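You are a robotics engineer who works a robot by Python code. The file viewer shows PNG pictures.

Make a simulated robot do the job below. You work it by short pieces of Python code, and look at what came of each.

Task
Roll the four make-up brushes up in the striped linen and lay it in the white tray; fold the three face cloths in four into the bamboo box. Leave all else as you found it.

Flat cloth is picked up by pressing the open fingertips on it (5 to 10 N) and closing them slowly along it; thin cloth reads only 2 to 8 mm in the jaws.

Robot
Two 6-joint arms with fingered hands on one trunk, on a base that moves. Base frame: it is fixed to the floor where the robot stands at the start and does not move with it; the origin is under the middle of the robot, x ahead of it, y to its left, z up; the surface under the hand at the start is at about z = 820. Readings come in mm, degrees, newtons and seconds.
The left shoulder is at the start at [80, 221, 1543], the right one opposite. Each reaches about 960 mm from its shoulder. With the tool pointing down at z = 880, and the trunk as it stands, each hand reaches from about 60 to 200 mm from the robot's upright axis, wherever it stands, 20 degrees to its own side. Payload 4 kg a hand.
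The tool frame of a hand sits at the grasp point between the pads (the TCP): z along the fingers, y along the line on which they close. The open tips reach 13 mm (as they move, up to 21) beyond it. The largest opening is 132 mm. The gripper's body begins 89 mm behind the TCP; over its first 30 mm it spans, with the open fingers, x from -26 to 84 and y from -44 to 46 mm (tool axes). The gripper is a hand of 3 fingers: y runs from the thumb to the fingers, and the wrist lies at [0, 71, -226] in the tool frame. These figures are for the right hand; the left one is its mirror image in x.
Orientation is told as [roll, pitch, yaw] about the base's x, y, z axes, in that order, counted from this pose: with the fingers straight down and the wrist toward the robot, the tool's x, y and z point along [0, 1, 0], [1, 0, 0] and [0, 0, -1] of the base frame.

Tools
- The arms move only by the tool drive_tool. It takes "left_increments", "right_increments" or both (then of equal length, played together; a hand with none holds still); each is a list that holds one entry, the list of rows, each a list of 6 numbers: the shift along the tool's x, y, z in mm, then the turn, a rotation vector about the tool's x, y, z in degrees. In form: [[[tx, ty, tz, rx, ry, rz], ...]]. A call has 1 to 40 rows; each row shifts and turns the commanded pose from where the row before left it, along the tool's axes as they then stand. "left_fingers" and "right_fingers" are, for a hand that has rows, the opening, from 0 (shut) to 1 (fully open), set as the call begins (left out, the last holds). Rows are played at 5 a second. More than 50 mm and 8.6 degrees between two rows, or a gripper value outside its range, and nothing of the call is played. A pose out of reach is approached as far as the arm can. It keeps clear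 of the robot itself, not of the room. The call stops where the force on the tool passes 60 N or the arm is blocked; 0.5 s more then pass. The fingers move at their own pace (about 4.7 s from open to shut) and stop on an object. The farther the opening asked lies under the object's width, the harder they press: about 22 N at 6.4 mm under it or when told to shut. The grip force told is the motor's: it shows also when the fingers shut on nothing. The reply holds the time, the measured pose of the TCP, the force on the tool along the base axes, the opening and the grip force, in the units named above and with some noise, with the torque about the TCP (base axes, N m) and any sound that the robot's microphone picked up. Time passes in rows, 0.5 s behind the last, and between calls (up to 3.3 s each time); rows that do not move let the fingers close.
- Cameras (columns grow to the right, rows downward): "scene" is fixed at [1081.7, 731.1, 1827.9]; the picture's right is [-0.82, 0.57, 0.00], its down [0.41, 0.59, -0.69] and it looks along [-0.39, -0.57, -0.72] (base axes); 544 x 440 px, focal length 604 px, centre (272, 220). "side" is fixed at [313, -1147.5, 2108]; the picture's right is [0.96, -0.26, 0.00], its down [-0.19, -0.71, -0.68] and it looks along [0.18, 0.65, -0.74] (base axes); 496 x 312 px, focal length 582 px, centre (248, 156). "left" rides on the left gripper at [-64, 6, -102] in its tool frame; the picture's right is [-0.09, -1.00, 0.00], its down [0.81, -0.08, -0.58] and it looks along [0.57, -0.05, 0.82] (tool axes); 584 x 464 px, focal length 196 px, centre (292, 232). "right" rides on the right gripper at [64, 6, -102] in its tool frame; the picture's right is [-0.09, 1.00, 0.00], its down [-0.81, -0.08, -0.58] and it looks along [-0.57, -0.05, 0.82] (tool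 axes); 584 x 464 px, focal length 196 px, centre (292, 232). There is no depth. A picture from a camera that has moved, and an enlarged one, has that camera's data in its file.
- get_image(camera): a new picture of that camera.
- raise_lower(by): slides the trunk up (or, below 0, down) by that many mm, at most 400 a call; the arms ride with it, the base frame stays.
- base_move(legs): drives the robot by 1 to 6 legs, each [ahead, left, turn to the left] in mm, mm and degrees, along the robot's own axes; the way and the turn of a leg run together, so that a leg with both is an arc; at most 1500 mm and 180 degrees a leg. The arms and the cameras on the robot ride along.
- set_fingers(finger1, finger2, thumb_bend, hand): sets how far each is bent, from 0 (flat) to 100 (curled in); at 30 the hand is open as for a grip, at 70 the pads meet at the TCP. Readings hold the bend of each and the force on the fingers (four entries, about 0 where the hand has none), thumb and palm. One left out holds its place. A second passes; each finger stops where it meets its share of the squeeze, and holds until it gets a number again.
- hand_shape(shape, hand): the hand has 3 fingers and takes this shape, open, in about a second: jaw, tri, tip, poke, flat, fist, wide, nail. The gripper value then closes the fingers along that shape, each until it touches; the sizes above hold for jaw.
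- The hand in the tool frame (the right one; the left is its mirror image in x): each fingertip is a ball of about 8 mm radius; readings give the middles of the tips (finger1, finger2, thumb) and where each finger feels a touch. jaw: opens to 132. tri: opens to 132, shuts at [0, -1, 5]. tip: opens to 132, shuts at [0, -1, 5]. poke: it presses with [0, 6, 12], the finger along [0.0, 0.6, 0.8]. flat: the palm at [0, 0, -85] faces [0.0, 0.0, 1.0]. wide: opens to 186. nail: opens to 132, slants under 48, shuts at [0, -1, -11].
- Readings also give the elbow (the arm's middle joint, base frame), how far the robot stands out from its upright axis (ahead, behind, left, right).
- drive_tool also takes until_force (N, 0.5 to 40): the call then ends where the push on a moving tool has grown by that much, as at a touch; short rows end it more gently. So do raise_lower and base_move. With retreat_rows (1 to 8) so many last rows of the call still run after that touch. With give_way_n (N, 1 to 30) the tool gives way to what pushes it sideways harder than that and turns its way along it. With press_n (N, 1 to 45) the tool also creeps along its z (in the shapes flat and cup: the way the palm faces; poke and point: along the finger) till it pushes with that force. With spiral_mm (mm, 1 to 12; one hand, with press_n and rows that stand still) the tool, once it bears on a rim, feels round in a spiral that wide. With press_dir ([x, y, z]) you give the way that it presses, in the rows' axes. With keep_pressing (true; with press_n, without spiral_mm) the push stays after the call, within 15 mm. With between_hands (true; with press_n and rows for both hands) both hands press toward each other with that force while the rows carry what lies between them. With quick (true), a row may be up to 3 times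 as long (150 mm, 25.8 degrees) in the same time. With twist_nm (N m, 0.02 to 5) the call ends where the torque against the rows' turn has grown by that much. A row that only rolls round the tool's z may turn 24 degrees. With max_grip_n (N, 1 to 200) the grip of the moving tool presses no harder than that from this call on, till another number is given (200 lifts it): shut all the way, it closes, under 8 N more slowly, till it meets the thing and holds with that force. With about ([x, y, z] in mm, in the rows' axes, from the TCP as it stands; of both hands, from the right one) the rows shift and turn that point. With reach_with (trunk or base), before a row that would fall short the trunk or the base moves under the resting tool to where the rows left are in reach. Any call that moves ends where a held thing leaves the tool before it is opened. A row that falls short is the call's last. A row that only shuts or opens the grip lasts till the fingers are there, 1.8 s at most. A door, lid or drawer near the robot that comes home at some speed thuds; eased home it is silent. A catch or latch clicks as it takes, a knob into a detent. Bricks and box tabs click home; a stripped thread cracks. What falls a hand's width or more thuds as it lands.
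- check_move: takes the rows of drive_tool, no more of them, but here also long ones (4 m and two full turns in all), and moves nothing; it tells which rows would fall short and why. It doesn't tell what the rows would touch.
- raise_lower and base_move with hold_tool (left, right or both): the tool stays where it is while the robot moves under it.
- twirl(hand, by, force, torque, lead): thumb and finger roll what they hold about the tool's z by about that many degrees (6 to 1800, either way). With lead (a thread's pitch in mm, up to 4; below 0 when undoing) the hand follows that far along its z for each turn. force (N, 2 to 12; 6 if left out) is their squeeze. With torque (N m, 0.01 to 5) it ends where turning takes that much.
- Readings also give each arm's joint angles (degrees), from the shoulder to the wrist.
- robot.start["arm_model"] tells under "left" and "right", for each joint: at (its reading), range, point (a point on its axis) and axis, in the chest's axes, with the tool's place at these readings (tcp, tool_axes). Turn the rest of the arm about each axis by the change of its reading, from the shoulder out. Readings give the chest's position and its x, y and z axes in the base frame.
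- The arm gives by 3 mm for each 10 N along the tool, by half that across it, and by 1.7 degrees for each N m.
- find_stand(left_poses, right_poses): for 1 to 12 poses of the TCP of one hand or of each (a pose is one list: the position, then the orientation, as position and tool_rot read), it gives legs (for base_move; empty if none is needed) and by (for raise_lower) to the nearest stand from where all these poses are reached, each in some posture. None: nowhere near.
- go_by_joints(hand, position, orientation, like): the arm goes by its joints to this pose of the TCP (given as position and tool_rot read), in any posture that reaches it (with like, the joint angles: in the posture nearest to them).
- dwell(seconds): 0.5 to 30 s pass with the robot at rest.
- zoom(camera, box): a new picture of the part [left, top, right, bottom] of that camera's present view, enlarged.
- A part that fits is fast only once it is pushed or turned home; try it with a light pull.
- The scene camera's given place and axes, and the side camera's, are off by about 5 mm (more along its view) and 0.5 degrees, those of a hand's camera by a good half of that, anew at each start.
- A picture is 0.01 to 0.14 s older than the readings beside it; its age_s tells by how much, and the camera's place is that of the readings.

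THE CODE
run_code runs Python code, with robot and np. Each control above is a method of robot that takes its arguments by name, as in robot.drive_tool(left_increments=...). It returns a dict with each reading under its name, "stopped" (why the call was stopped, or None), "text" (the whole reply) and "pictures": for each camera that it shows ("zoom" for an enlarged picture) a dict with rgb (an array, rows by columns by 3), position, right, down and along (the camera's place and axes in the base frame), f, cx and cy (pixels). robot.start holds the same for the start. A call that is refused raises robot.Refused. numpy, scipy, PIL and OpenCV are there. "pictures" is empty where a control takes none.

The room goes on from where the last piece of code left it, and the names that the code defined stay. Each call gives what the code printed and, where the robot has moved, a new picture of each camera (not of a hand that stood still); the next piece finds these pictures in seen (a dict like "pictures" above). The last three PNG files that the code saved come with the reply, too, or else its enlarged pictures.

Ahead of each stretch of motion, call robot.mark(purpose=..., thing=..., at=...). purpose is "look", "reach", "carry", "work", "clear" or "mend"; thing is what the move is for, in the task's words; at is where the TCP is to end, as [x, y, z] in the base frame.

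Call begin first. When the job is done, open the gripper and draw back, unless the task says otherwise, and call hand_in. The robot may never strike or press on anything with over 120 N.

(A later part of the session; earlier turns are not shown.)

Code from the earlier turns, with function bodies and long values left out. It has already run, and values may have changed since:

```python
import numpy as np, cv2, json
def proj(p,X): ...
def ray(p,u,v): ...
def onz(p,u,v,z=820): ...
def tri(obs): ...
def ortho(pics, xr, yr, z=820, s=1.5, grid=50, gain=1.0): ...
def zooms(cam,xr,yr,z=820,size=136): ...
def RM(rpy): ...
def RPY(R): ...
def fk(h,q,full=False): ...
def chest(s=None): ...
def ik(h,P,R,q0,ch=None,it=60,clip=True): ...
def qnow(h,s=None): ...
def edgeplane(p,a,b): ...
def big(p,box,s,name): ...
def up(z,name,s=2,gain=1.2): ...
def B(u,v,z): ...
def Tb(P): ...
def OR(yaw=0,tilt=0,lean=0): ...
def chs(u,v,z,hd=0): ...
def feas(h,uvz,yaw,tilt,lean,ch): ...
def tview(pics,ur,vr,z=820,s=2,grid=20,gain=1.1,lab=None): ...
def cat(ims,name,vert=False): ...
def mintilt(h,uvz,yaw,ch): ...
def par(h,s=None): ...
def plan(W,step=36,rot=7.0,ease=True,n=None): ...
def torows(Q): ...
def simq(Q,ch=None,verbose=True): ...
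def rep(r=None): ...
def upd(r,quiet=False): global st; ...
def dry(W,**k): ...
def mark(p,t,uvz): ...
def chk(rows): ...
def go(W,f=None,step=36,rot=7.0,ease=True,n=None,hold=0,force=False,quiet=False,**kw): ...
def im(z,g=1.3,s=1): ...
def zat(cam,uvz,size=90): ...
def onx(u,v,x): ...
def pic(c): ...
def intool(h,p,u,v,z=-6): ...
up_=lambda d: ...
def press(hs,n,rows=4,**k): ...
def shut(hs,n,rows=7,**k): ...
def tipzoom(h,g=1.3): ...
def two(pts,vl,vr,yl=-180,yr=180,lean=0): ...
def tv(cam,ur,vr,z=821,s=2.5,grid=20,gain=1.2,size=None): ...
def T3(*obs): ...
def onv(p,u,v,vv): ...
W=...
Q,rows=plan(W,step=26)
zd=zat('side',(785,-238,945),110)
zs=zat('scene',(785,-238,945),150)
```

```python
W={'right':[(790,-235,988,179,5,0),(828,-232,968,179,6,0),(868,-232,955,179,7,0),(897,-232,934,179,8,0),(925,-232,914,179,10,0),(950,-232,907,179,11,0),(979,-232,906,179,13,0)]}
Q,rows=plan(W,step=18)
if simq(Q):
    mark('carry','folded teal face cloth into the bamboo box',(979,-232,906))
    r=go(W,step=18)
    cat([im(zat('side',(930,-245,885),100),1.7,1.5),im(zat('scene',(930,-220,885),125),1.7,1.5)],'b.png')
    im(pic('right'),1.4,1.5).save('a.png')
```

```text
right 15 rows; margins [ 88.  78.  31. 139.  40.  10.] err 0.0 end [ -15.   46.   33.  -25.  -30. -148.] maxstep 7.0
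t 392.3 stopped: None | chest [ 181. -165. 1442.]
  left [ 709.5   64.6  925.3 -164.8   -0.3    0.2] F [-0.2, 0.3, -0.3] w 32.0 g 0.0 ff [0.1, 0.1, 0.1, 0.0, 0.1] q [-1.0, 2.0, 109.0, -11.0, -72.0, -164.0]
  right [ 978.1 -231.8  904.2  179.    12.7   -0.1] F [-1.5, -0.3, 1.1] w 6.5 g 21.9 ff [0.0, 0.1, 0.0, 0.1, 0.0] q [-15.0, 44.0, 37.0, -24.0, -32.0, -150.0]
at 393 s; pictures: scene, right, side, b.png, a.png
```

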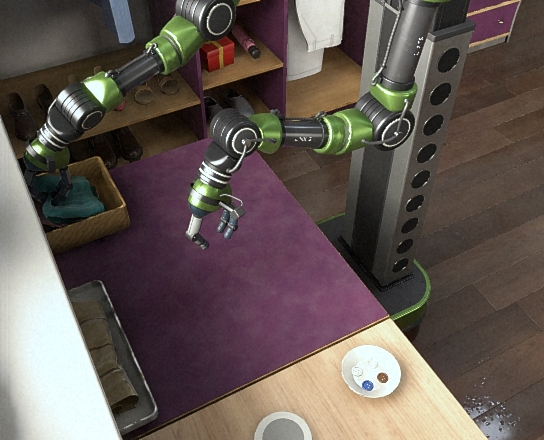

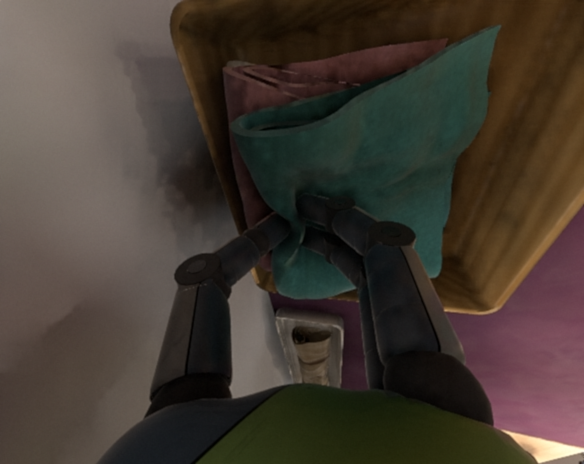

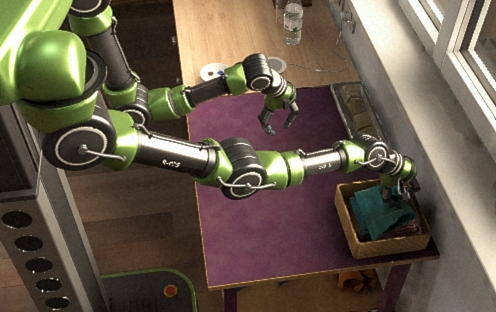

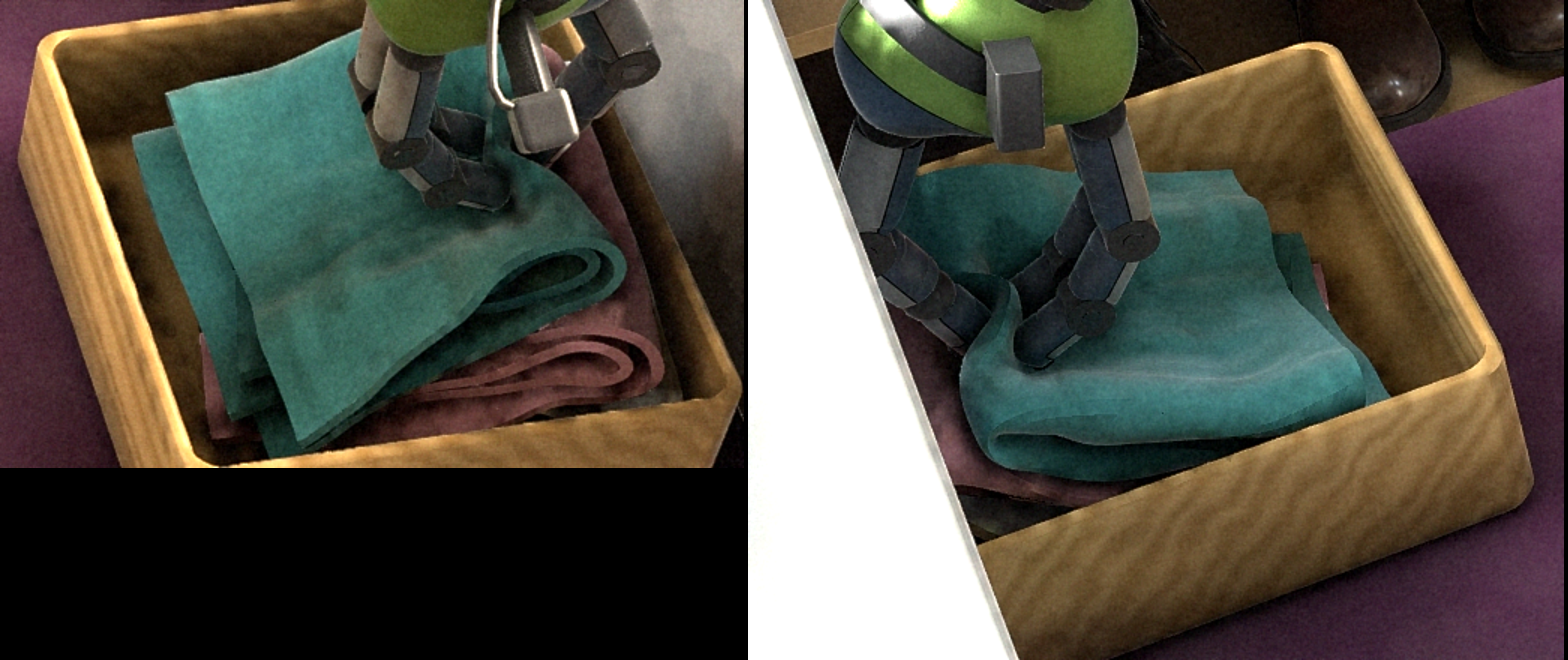

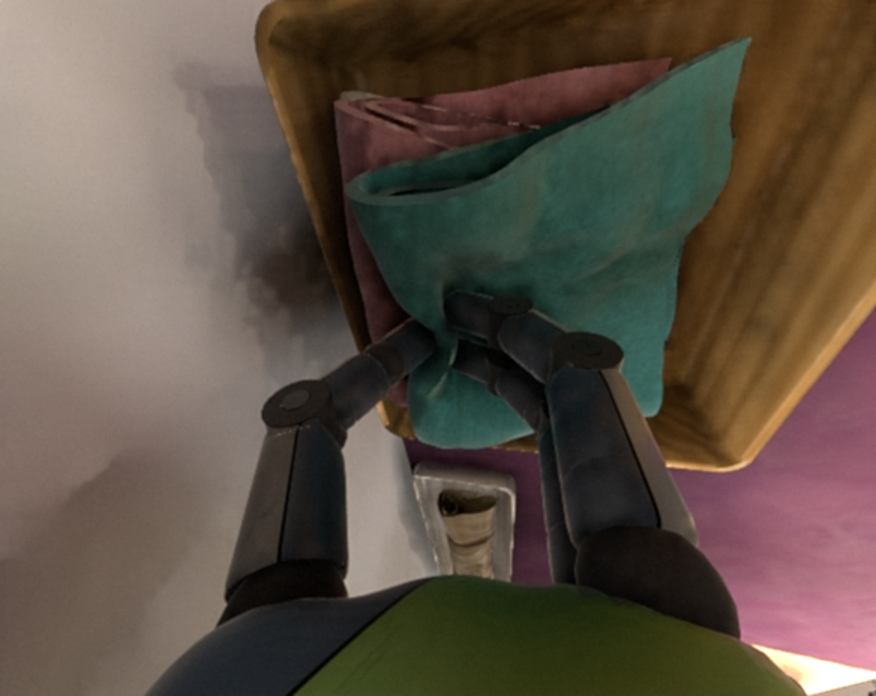

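```python
mark('clear','folded teal face cloth in the bamboo box',(982,-232,917))
r=go({'right':[(982,-232,917,179,15,0)]},f={'right':36},n=6,ease=False)
cat([im(zat('side',(930,-245,885),100),1.7,1.5),im(zat('scene',(930,-220,885),125),1.7,1.5)],'b.png')
cat([im(pic('right'),1.4,1.3),im(zat('left',(930,-230,885),110),1.5,1.3)],'a.png')
```

```text
t 394.9 stopped: None | chest [ 181. -165. 1442.]
  left [ 709.6   64.6  925.2 -164.8   -0.3    0.2] F [-0.3, 0.4, -0.2] w 32.0 g 0.1 ff [0.0, 0.1, 0.0, 0.0, 0.0] q [-1.0, 2.0, 109.0, -11.0, -72.0, -164.0]
  right [ 982.4 -232.2  917.3  178.9   15.1    0.2] F [0.1, -1.2, 0.1] w 37.4 g 0.1 ff [0.0, 0.0, 0.0, 0.0, 0.0] q [-15.0, 42.0, 42.0, -24.0, -32.0, -150.0]
at 395 s; pictures: scene, right, side, b.png, a.png
```

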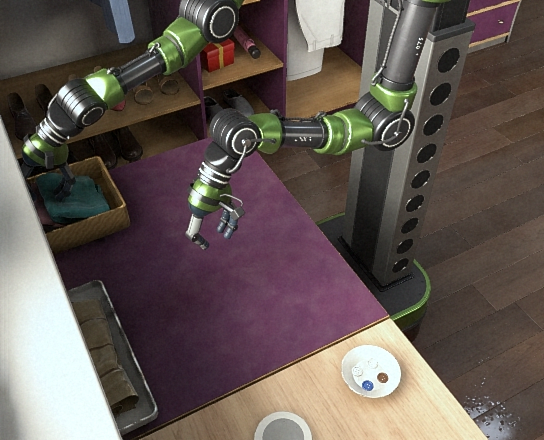

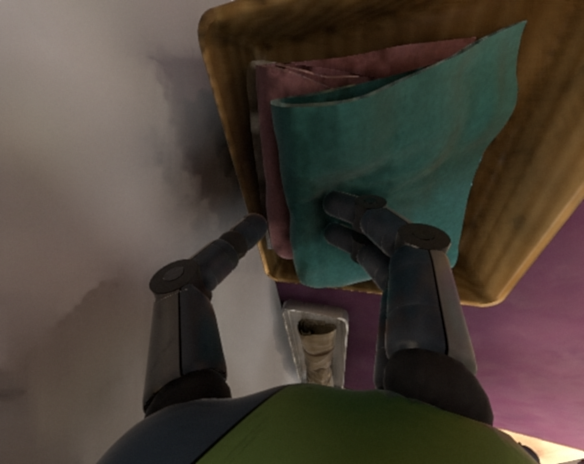

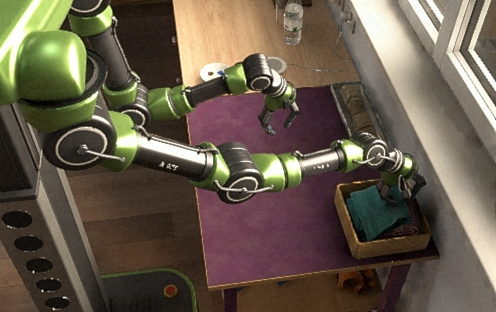

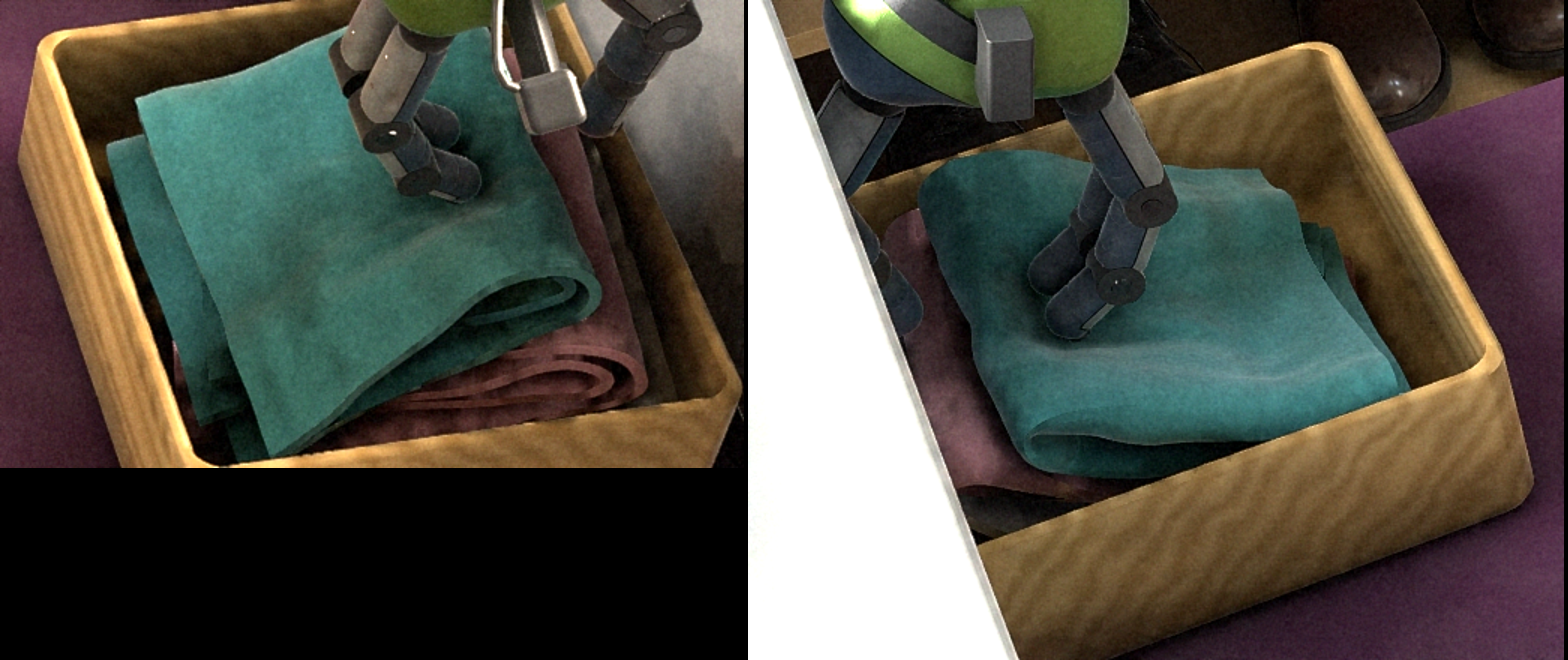

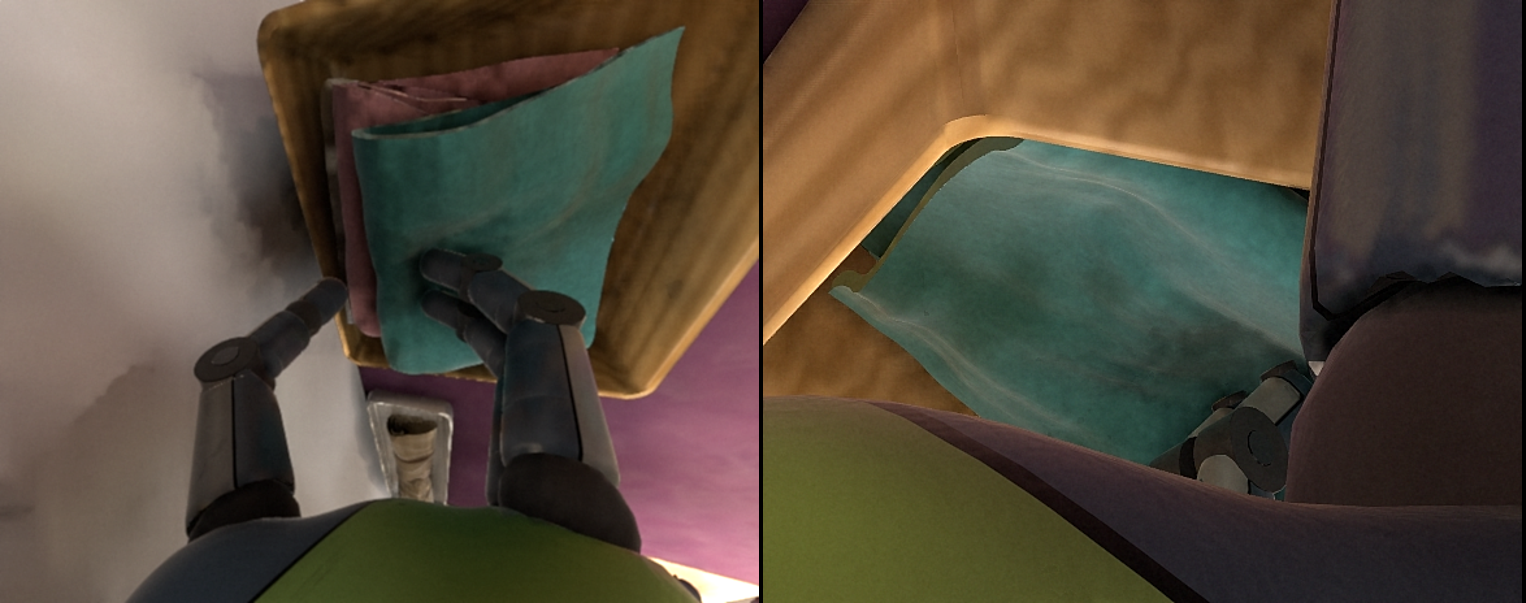

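```python
W={'right':[(977,-232,945,179,13,0),(900,-245,975,177,8,0),(720,-290,990,172,3,0)],
   'left':[(708,64,930,-165,0,0),(703,62,950,-165,0,0),(690,58,990,-164,0,0)]}
Q,rows=plan(W,step=32)
if simq(Q):
    mark('clear','hands clear of the bamboo box',(720,-290,990))
    r=go(W,f={'left':90,'right':90},step=32)
    cat([im(zat('side',(930,-245,880),100),1.7,1.5),im(zat('scene',(930,-230,880),125),1.7,1.5)],'b.png')
    cat([im(zat('side',(1003,160,835),110),1.8,1.5),im(zat('scene',(1000,160,835),190),1.9,1.5)],'a.png')
    cat([im(zat('right',(930,-238,870),200),1.5,1.3),im(zat('left',(1000,160,835),200),1.7,1.3)],'c.png')
```

```text
right 11 rows; margins [ 91.  73.  34. 142.  35.  12.] err 0.0 end [ -16.    7.  113.  -16.  -80. -159.] maxstep 11.0
left 11 rows; margins [105.  68.  28. 152.  32.   8.] err 0.0 end [  -2.    2.  119.  -12.  -83. -164.] maxstep 1.0
t 397.8 stopped: None | chest [ 180. -166. 1442.]
  left [ 690.7   58.2  989.4 -164.3    0.1   -0.1] F [-0.1, 0.0, -0.5] w 90.0 g 0.2 ff [0.1, 0.0, 0.0, 0.0, 0.1] q [-2.0, 2.0, 120.0, -12.0, -83.0, -164.0]
  right [ 720.2 -289.1  990.7  172.1    2.9   -0.3] F [-0.3, 0.4, 0.6] w 89.6 g 0.0 ff [0.0, 0.0, 0.1, 0.0, 0.0] q [-16.0, 7.0, 114.0, -16.0, -80.0, -159.0]
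at 398 s; pictures: scene, right, left, side, b.png, a.png, c.png
```

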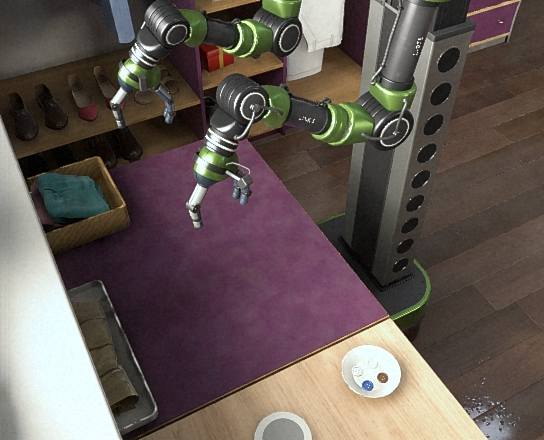

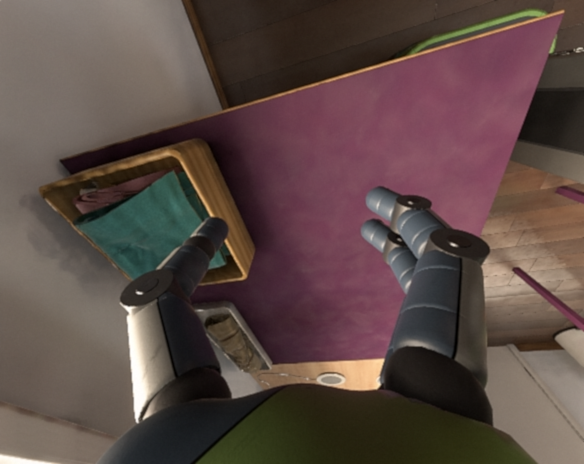

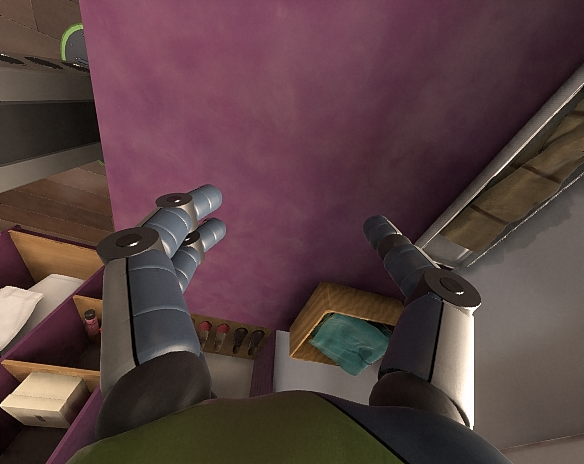

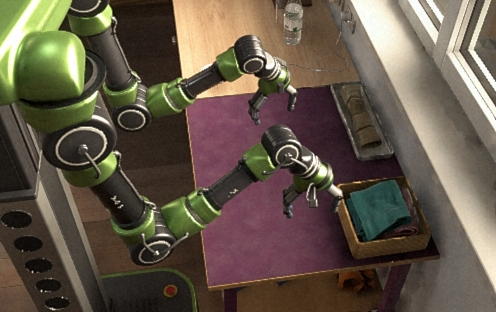

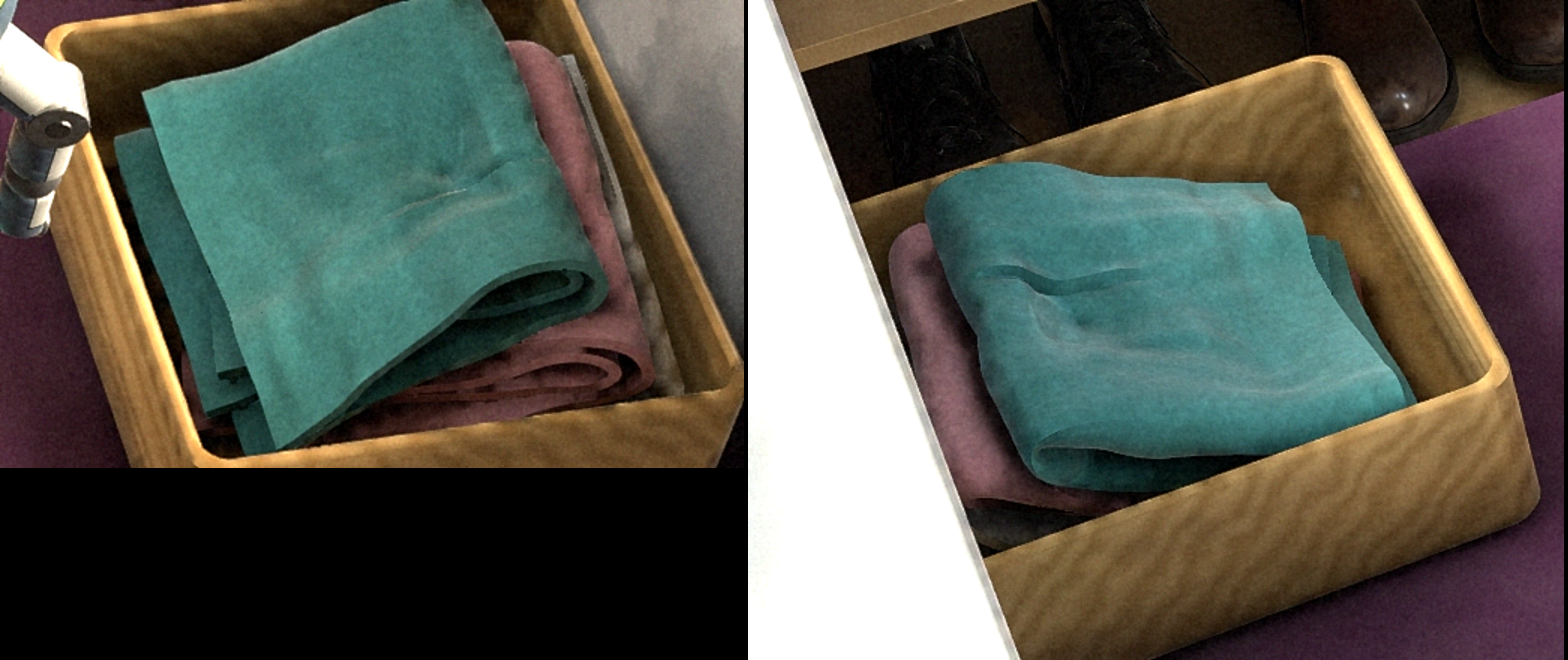

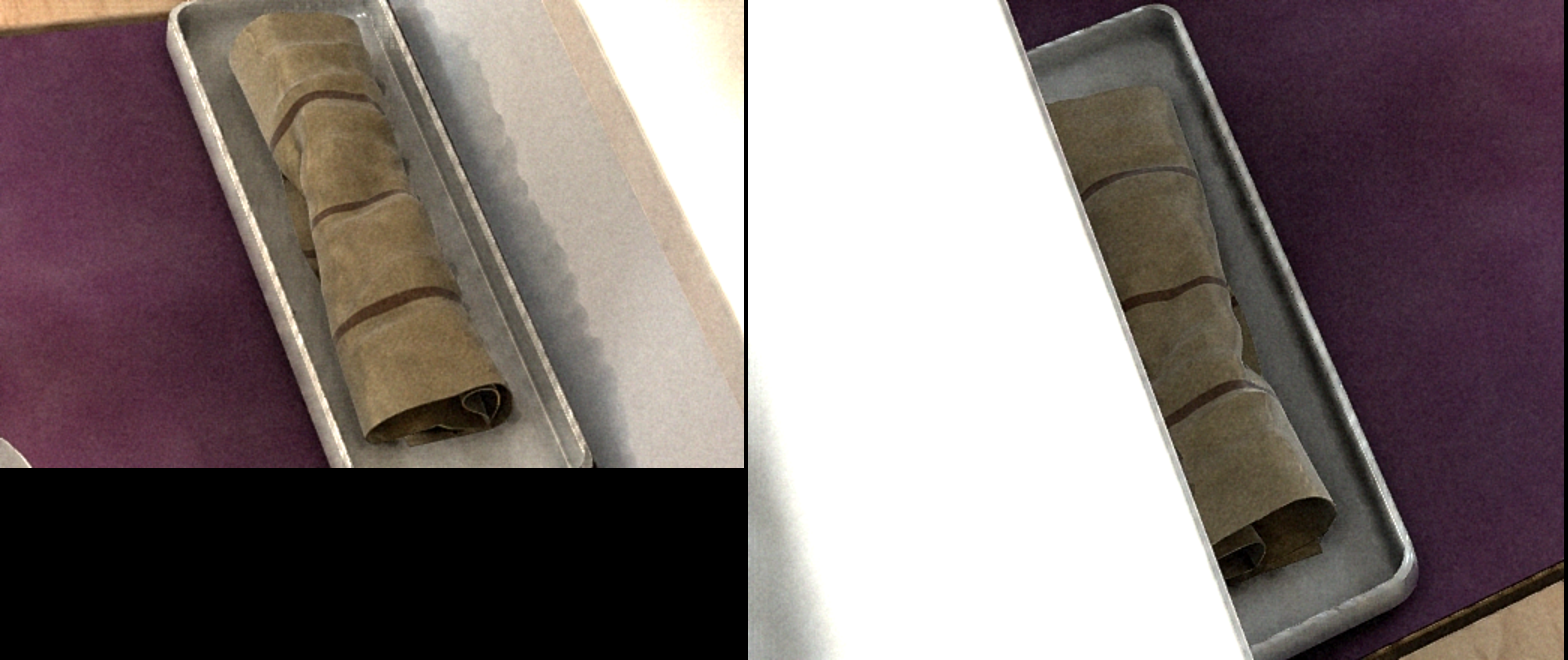

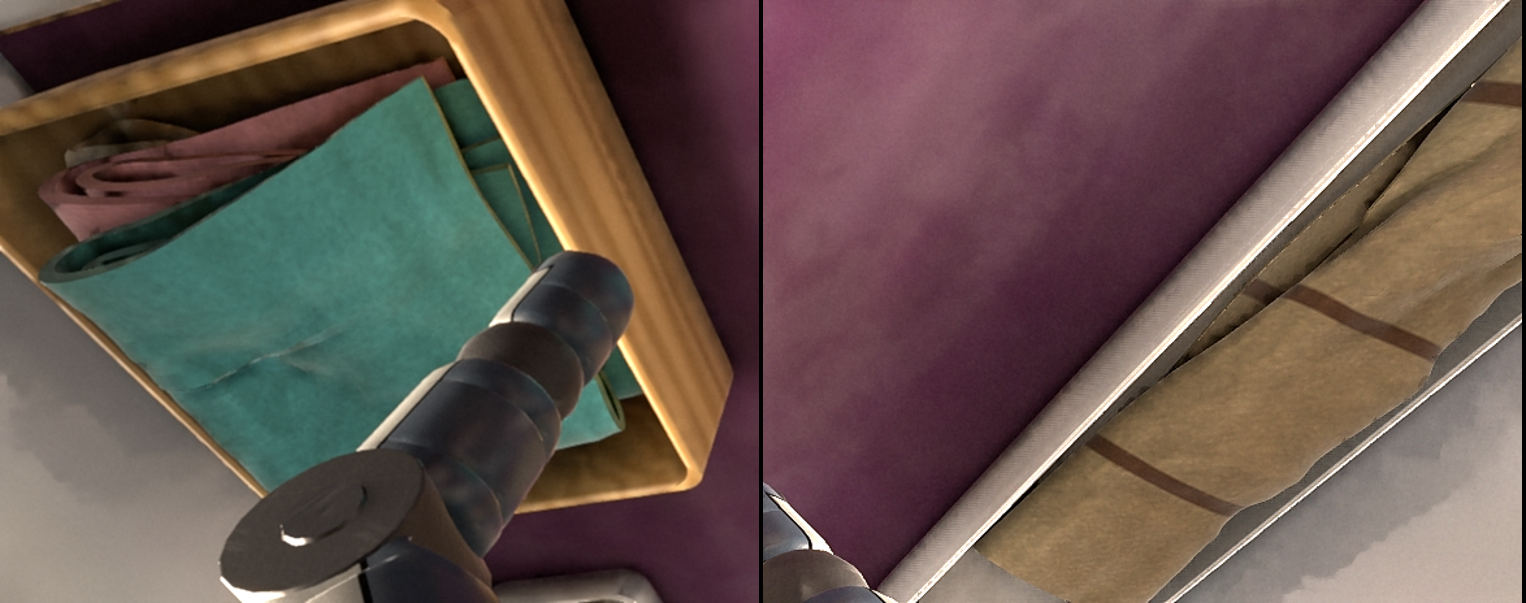

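```python
s0=robot.start['pictures']
cat([im(s0['scene'],1.2,1.45),im(pic('scene'),1.2,1.45)],'a.png')
cat([im(s0['side'],1.2,1.55),im(pic('side'),1.2,1.55)],'b.png')
zd=zat('side',(930,-245,880),100);zs=zat('scene',(930,-230,880),125)
for nm,a,b in [('top corner',(275,447),(1267,183)),('crease mark',(470,188),(1040,280)),('tube end',(143,92),(1400,400))]:
    X,e=tri([(zd,a[0]/1.5,a[1]/1.5),(zs,(b[0]-748)/1.5,b[1]/1.5)]);print(nm,Tb(X).round(0),np.round(e,1))
```

```text
top corner [ 874. -313.  862.] [0.8 0.8]
crease mark [ 960. -247.  906.] [1.2 1.2]
tube end [ 867. -164.  877.] [0.4 0.4]
at 398 s; pictures: a.png, b.png
```

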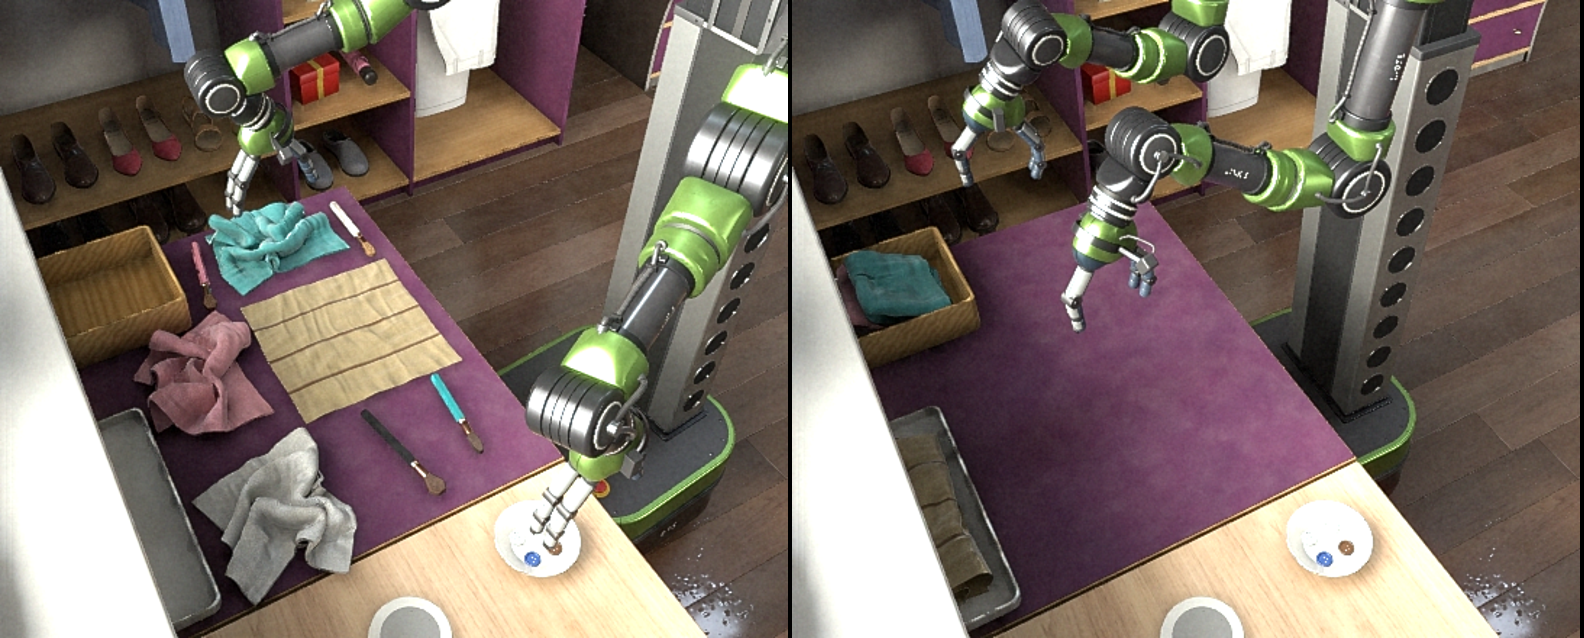

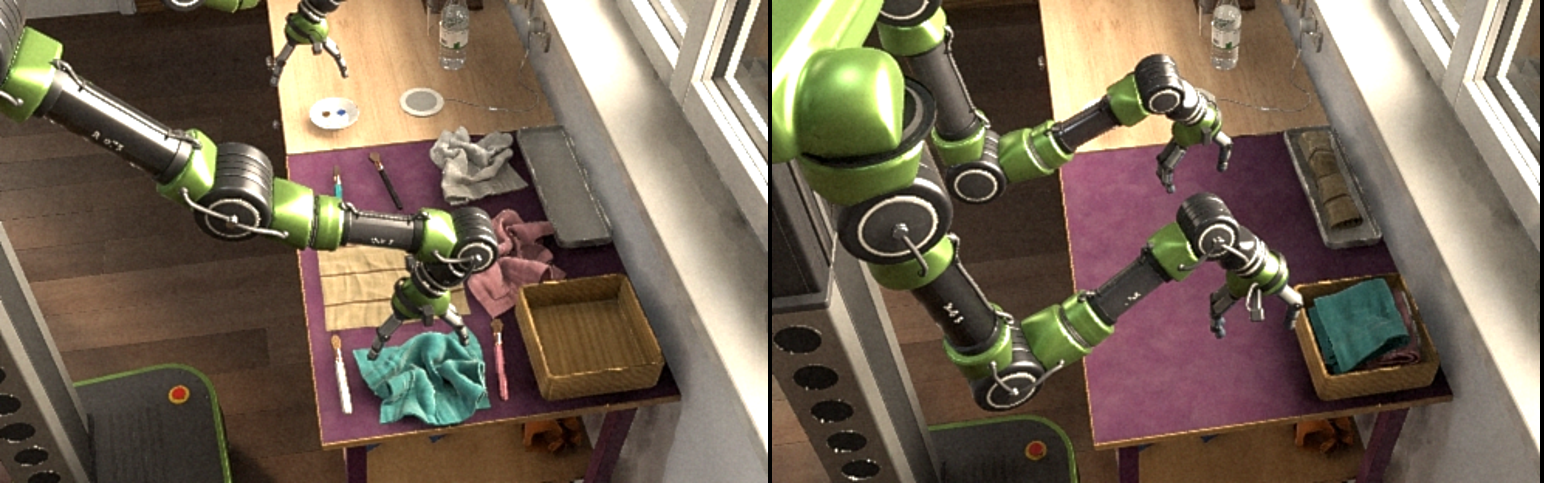

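```python
pn=pic('side')
cat([tview(s0['side'],(920,1080),(-40,350),z=840,s=3,grid=20,gain=1.5),tview(pn,(920,1080),(-40,350),z=840,s=3,grid=20,gain=1.5)],'a.png',True)
cat([tview(s0['side'],(800,1060),(-370,-110),z=891,s=2.6,grid=20,gain=1.5),tview(pn,(800,1060),(-370,-110),z=891,s=2.6,grid=20,gain=1.5)],'b.png')
```

```text
at 398 s; pictures: a.png, b.png
```

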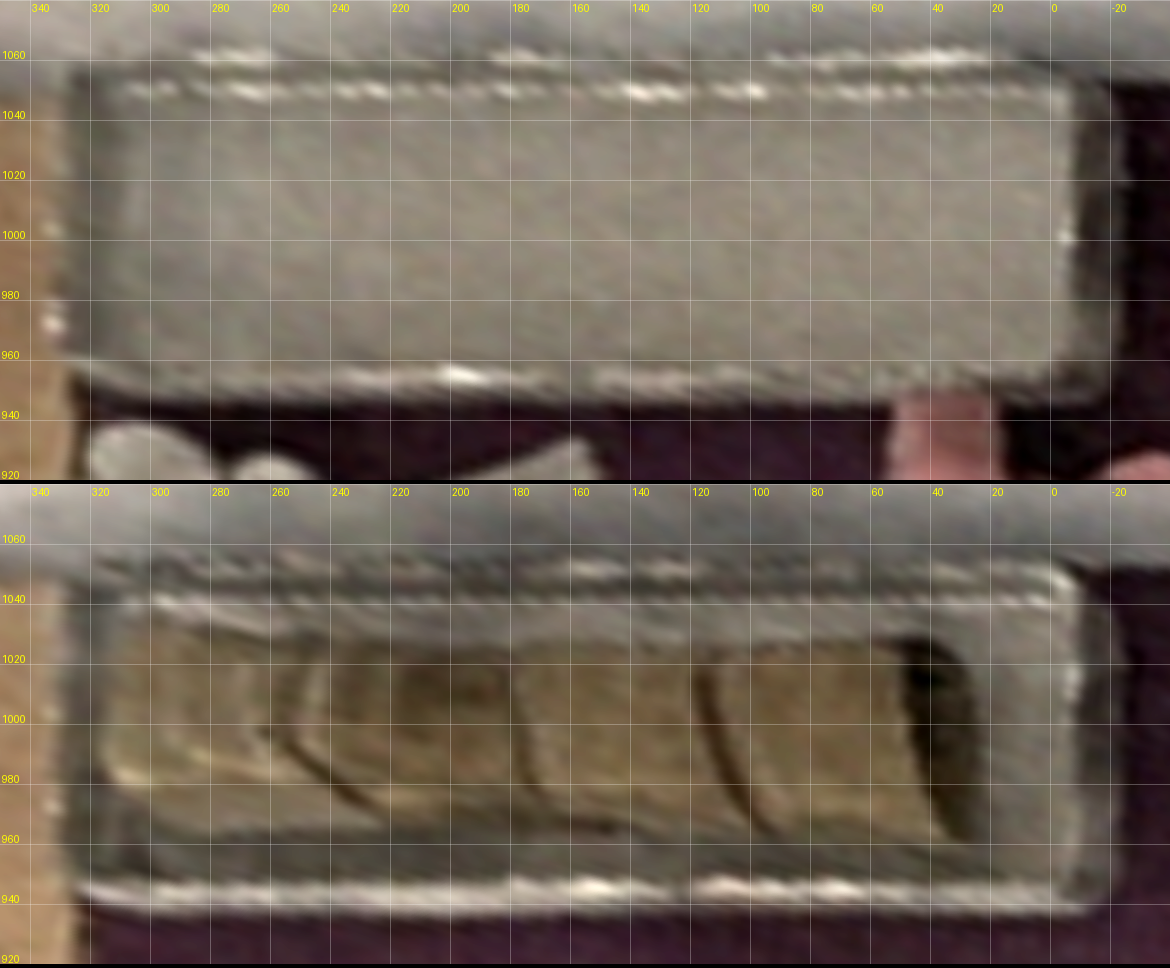

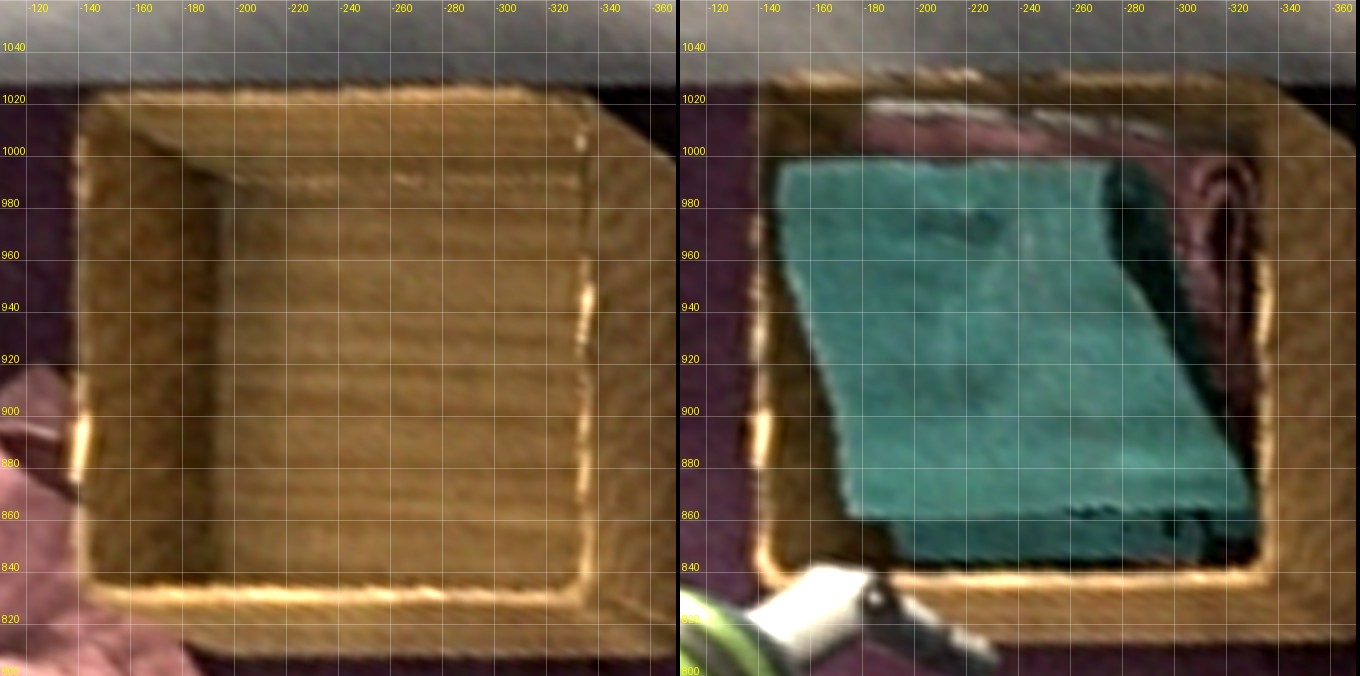

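Request:
hand_in()

```text
Handed in.
```

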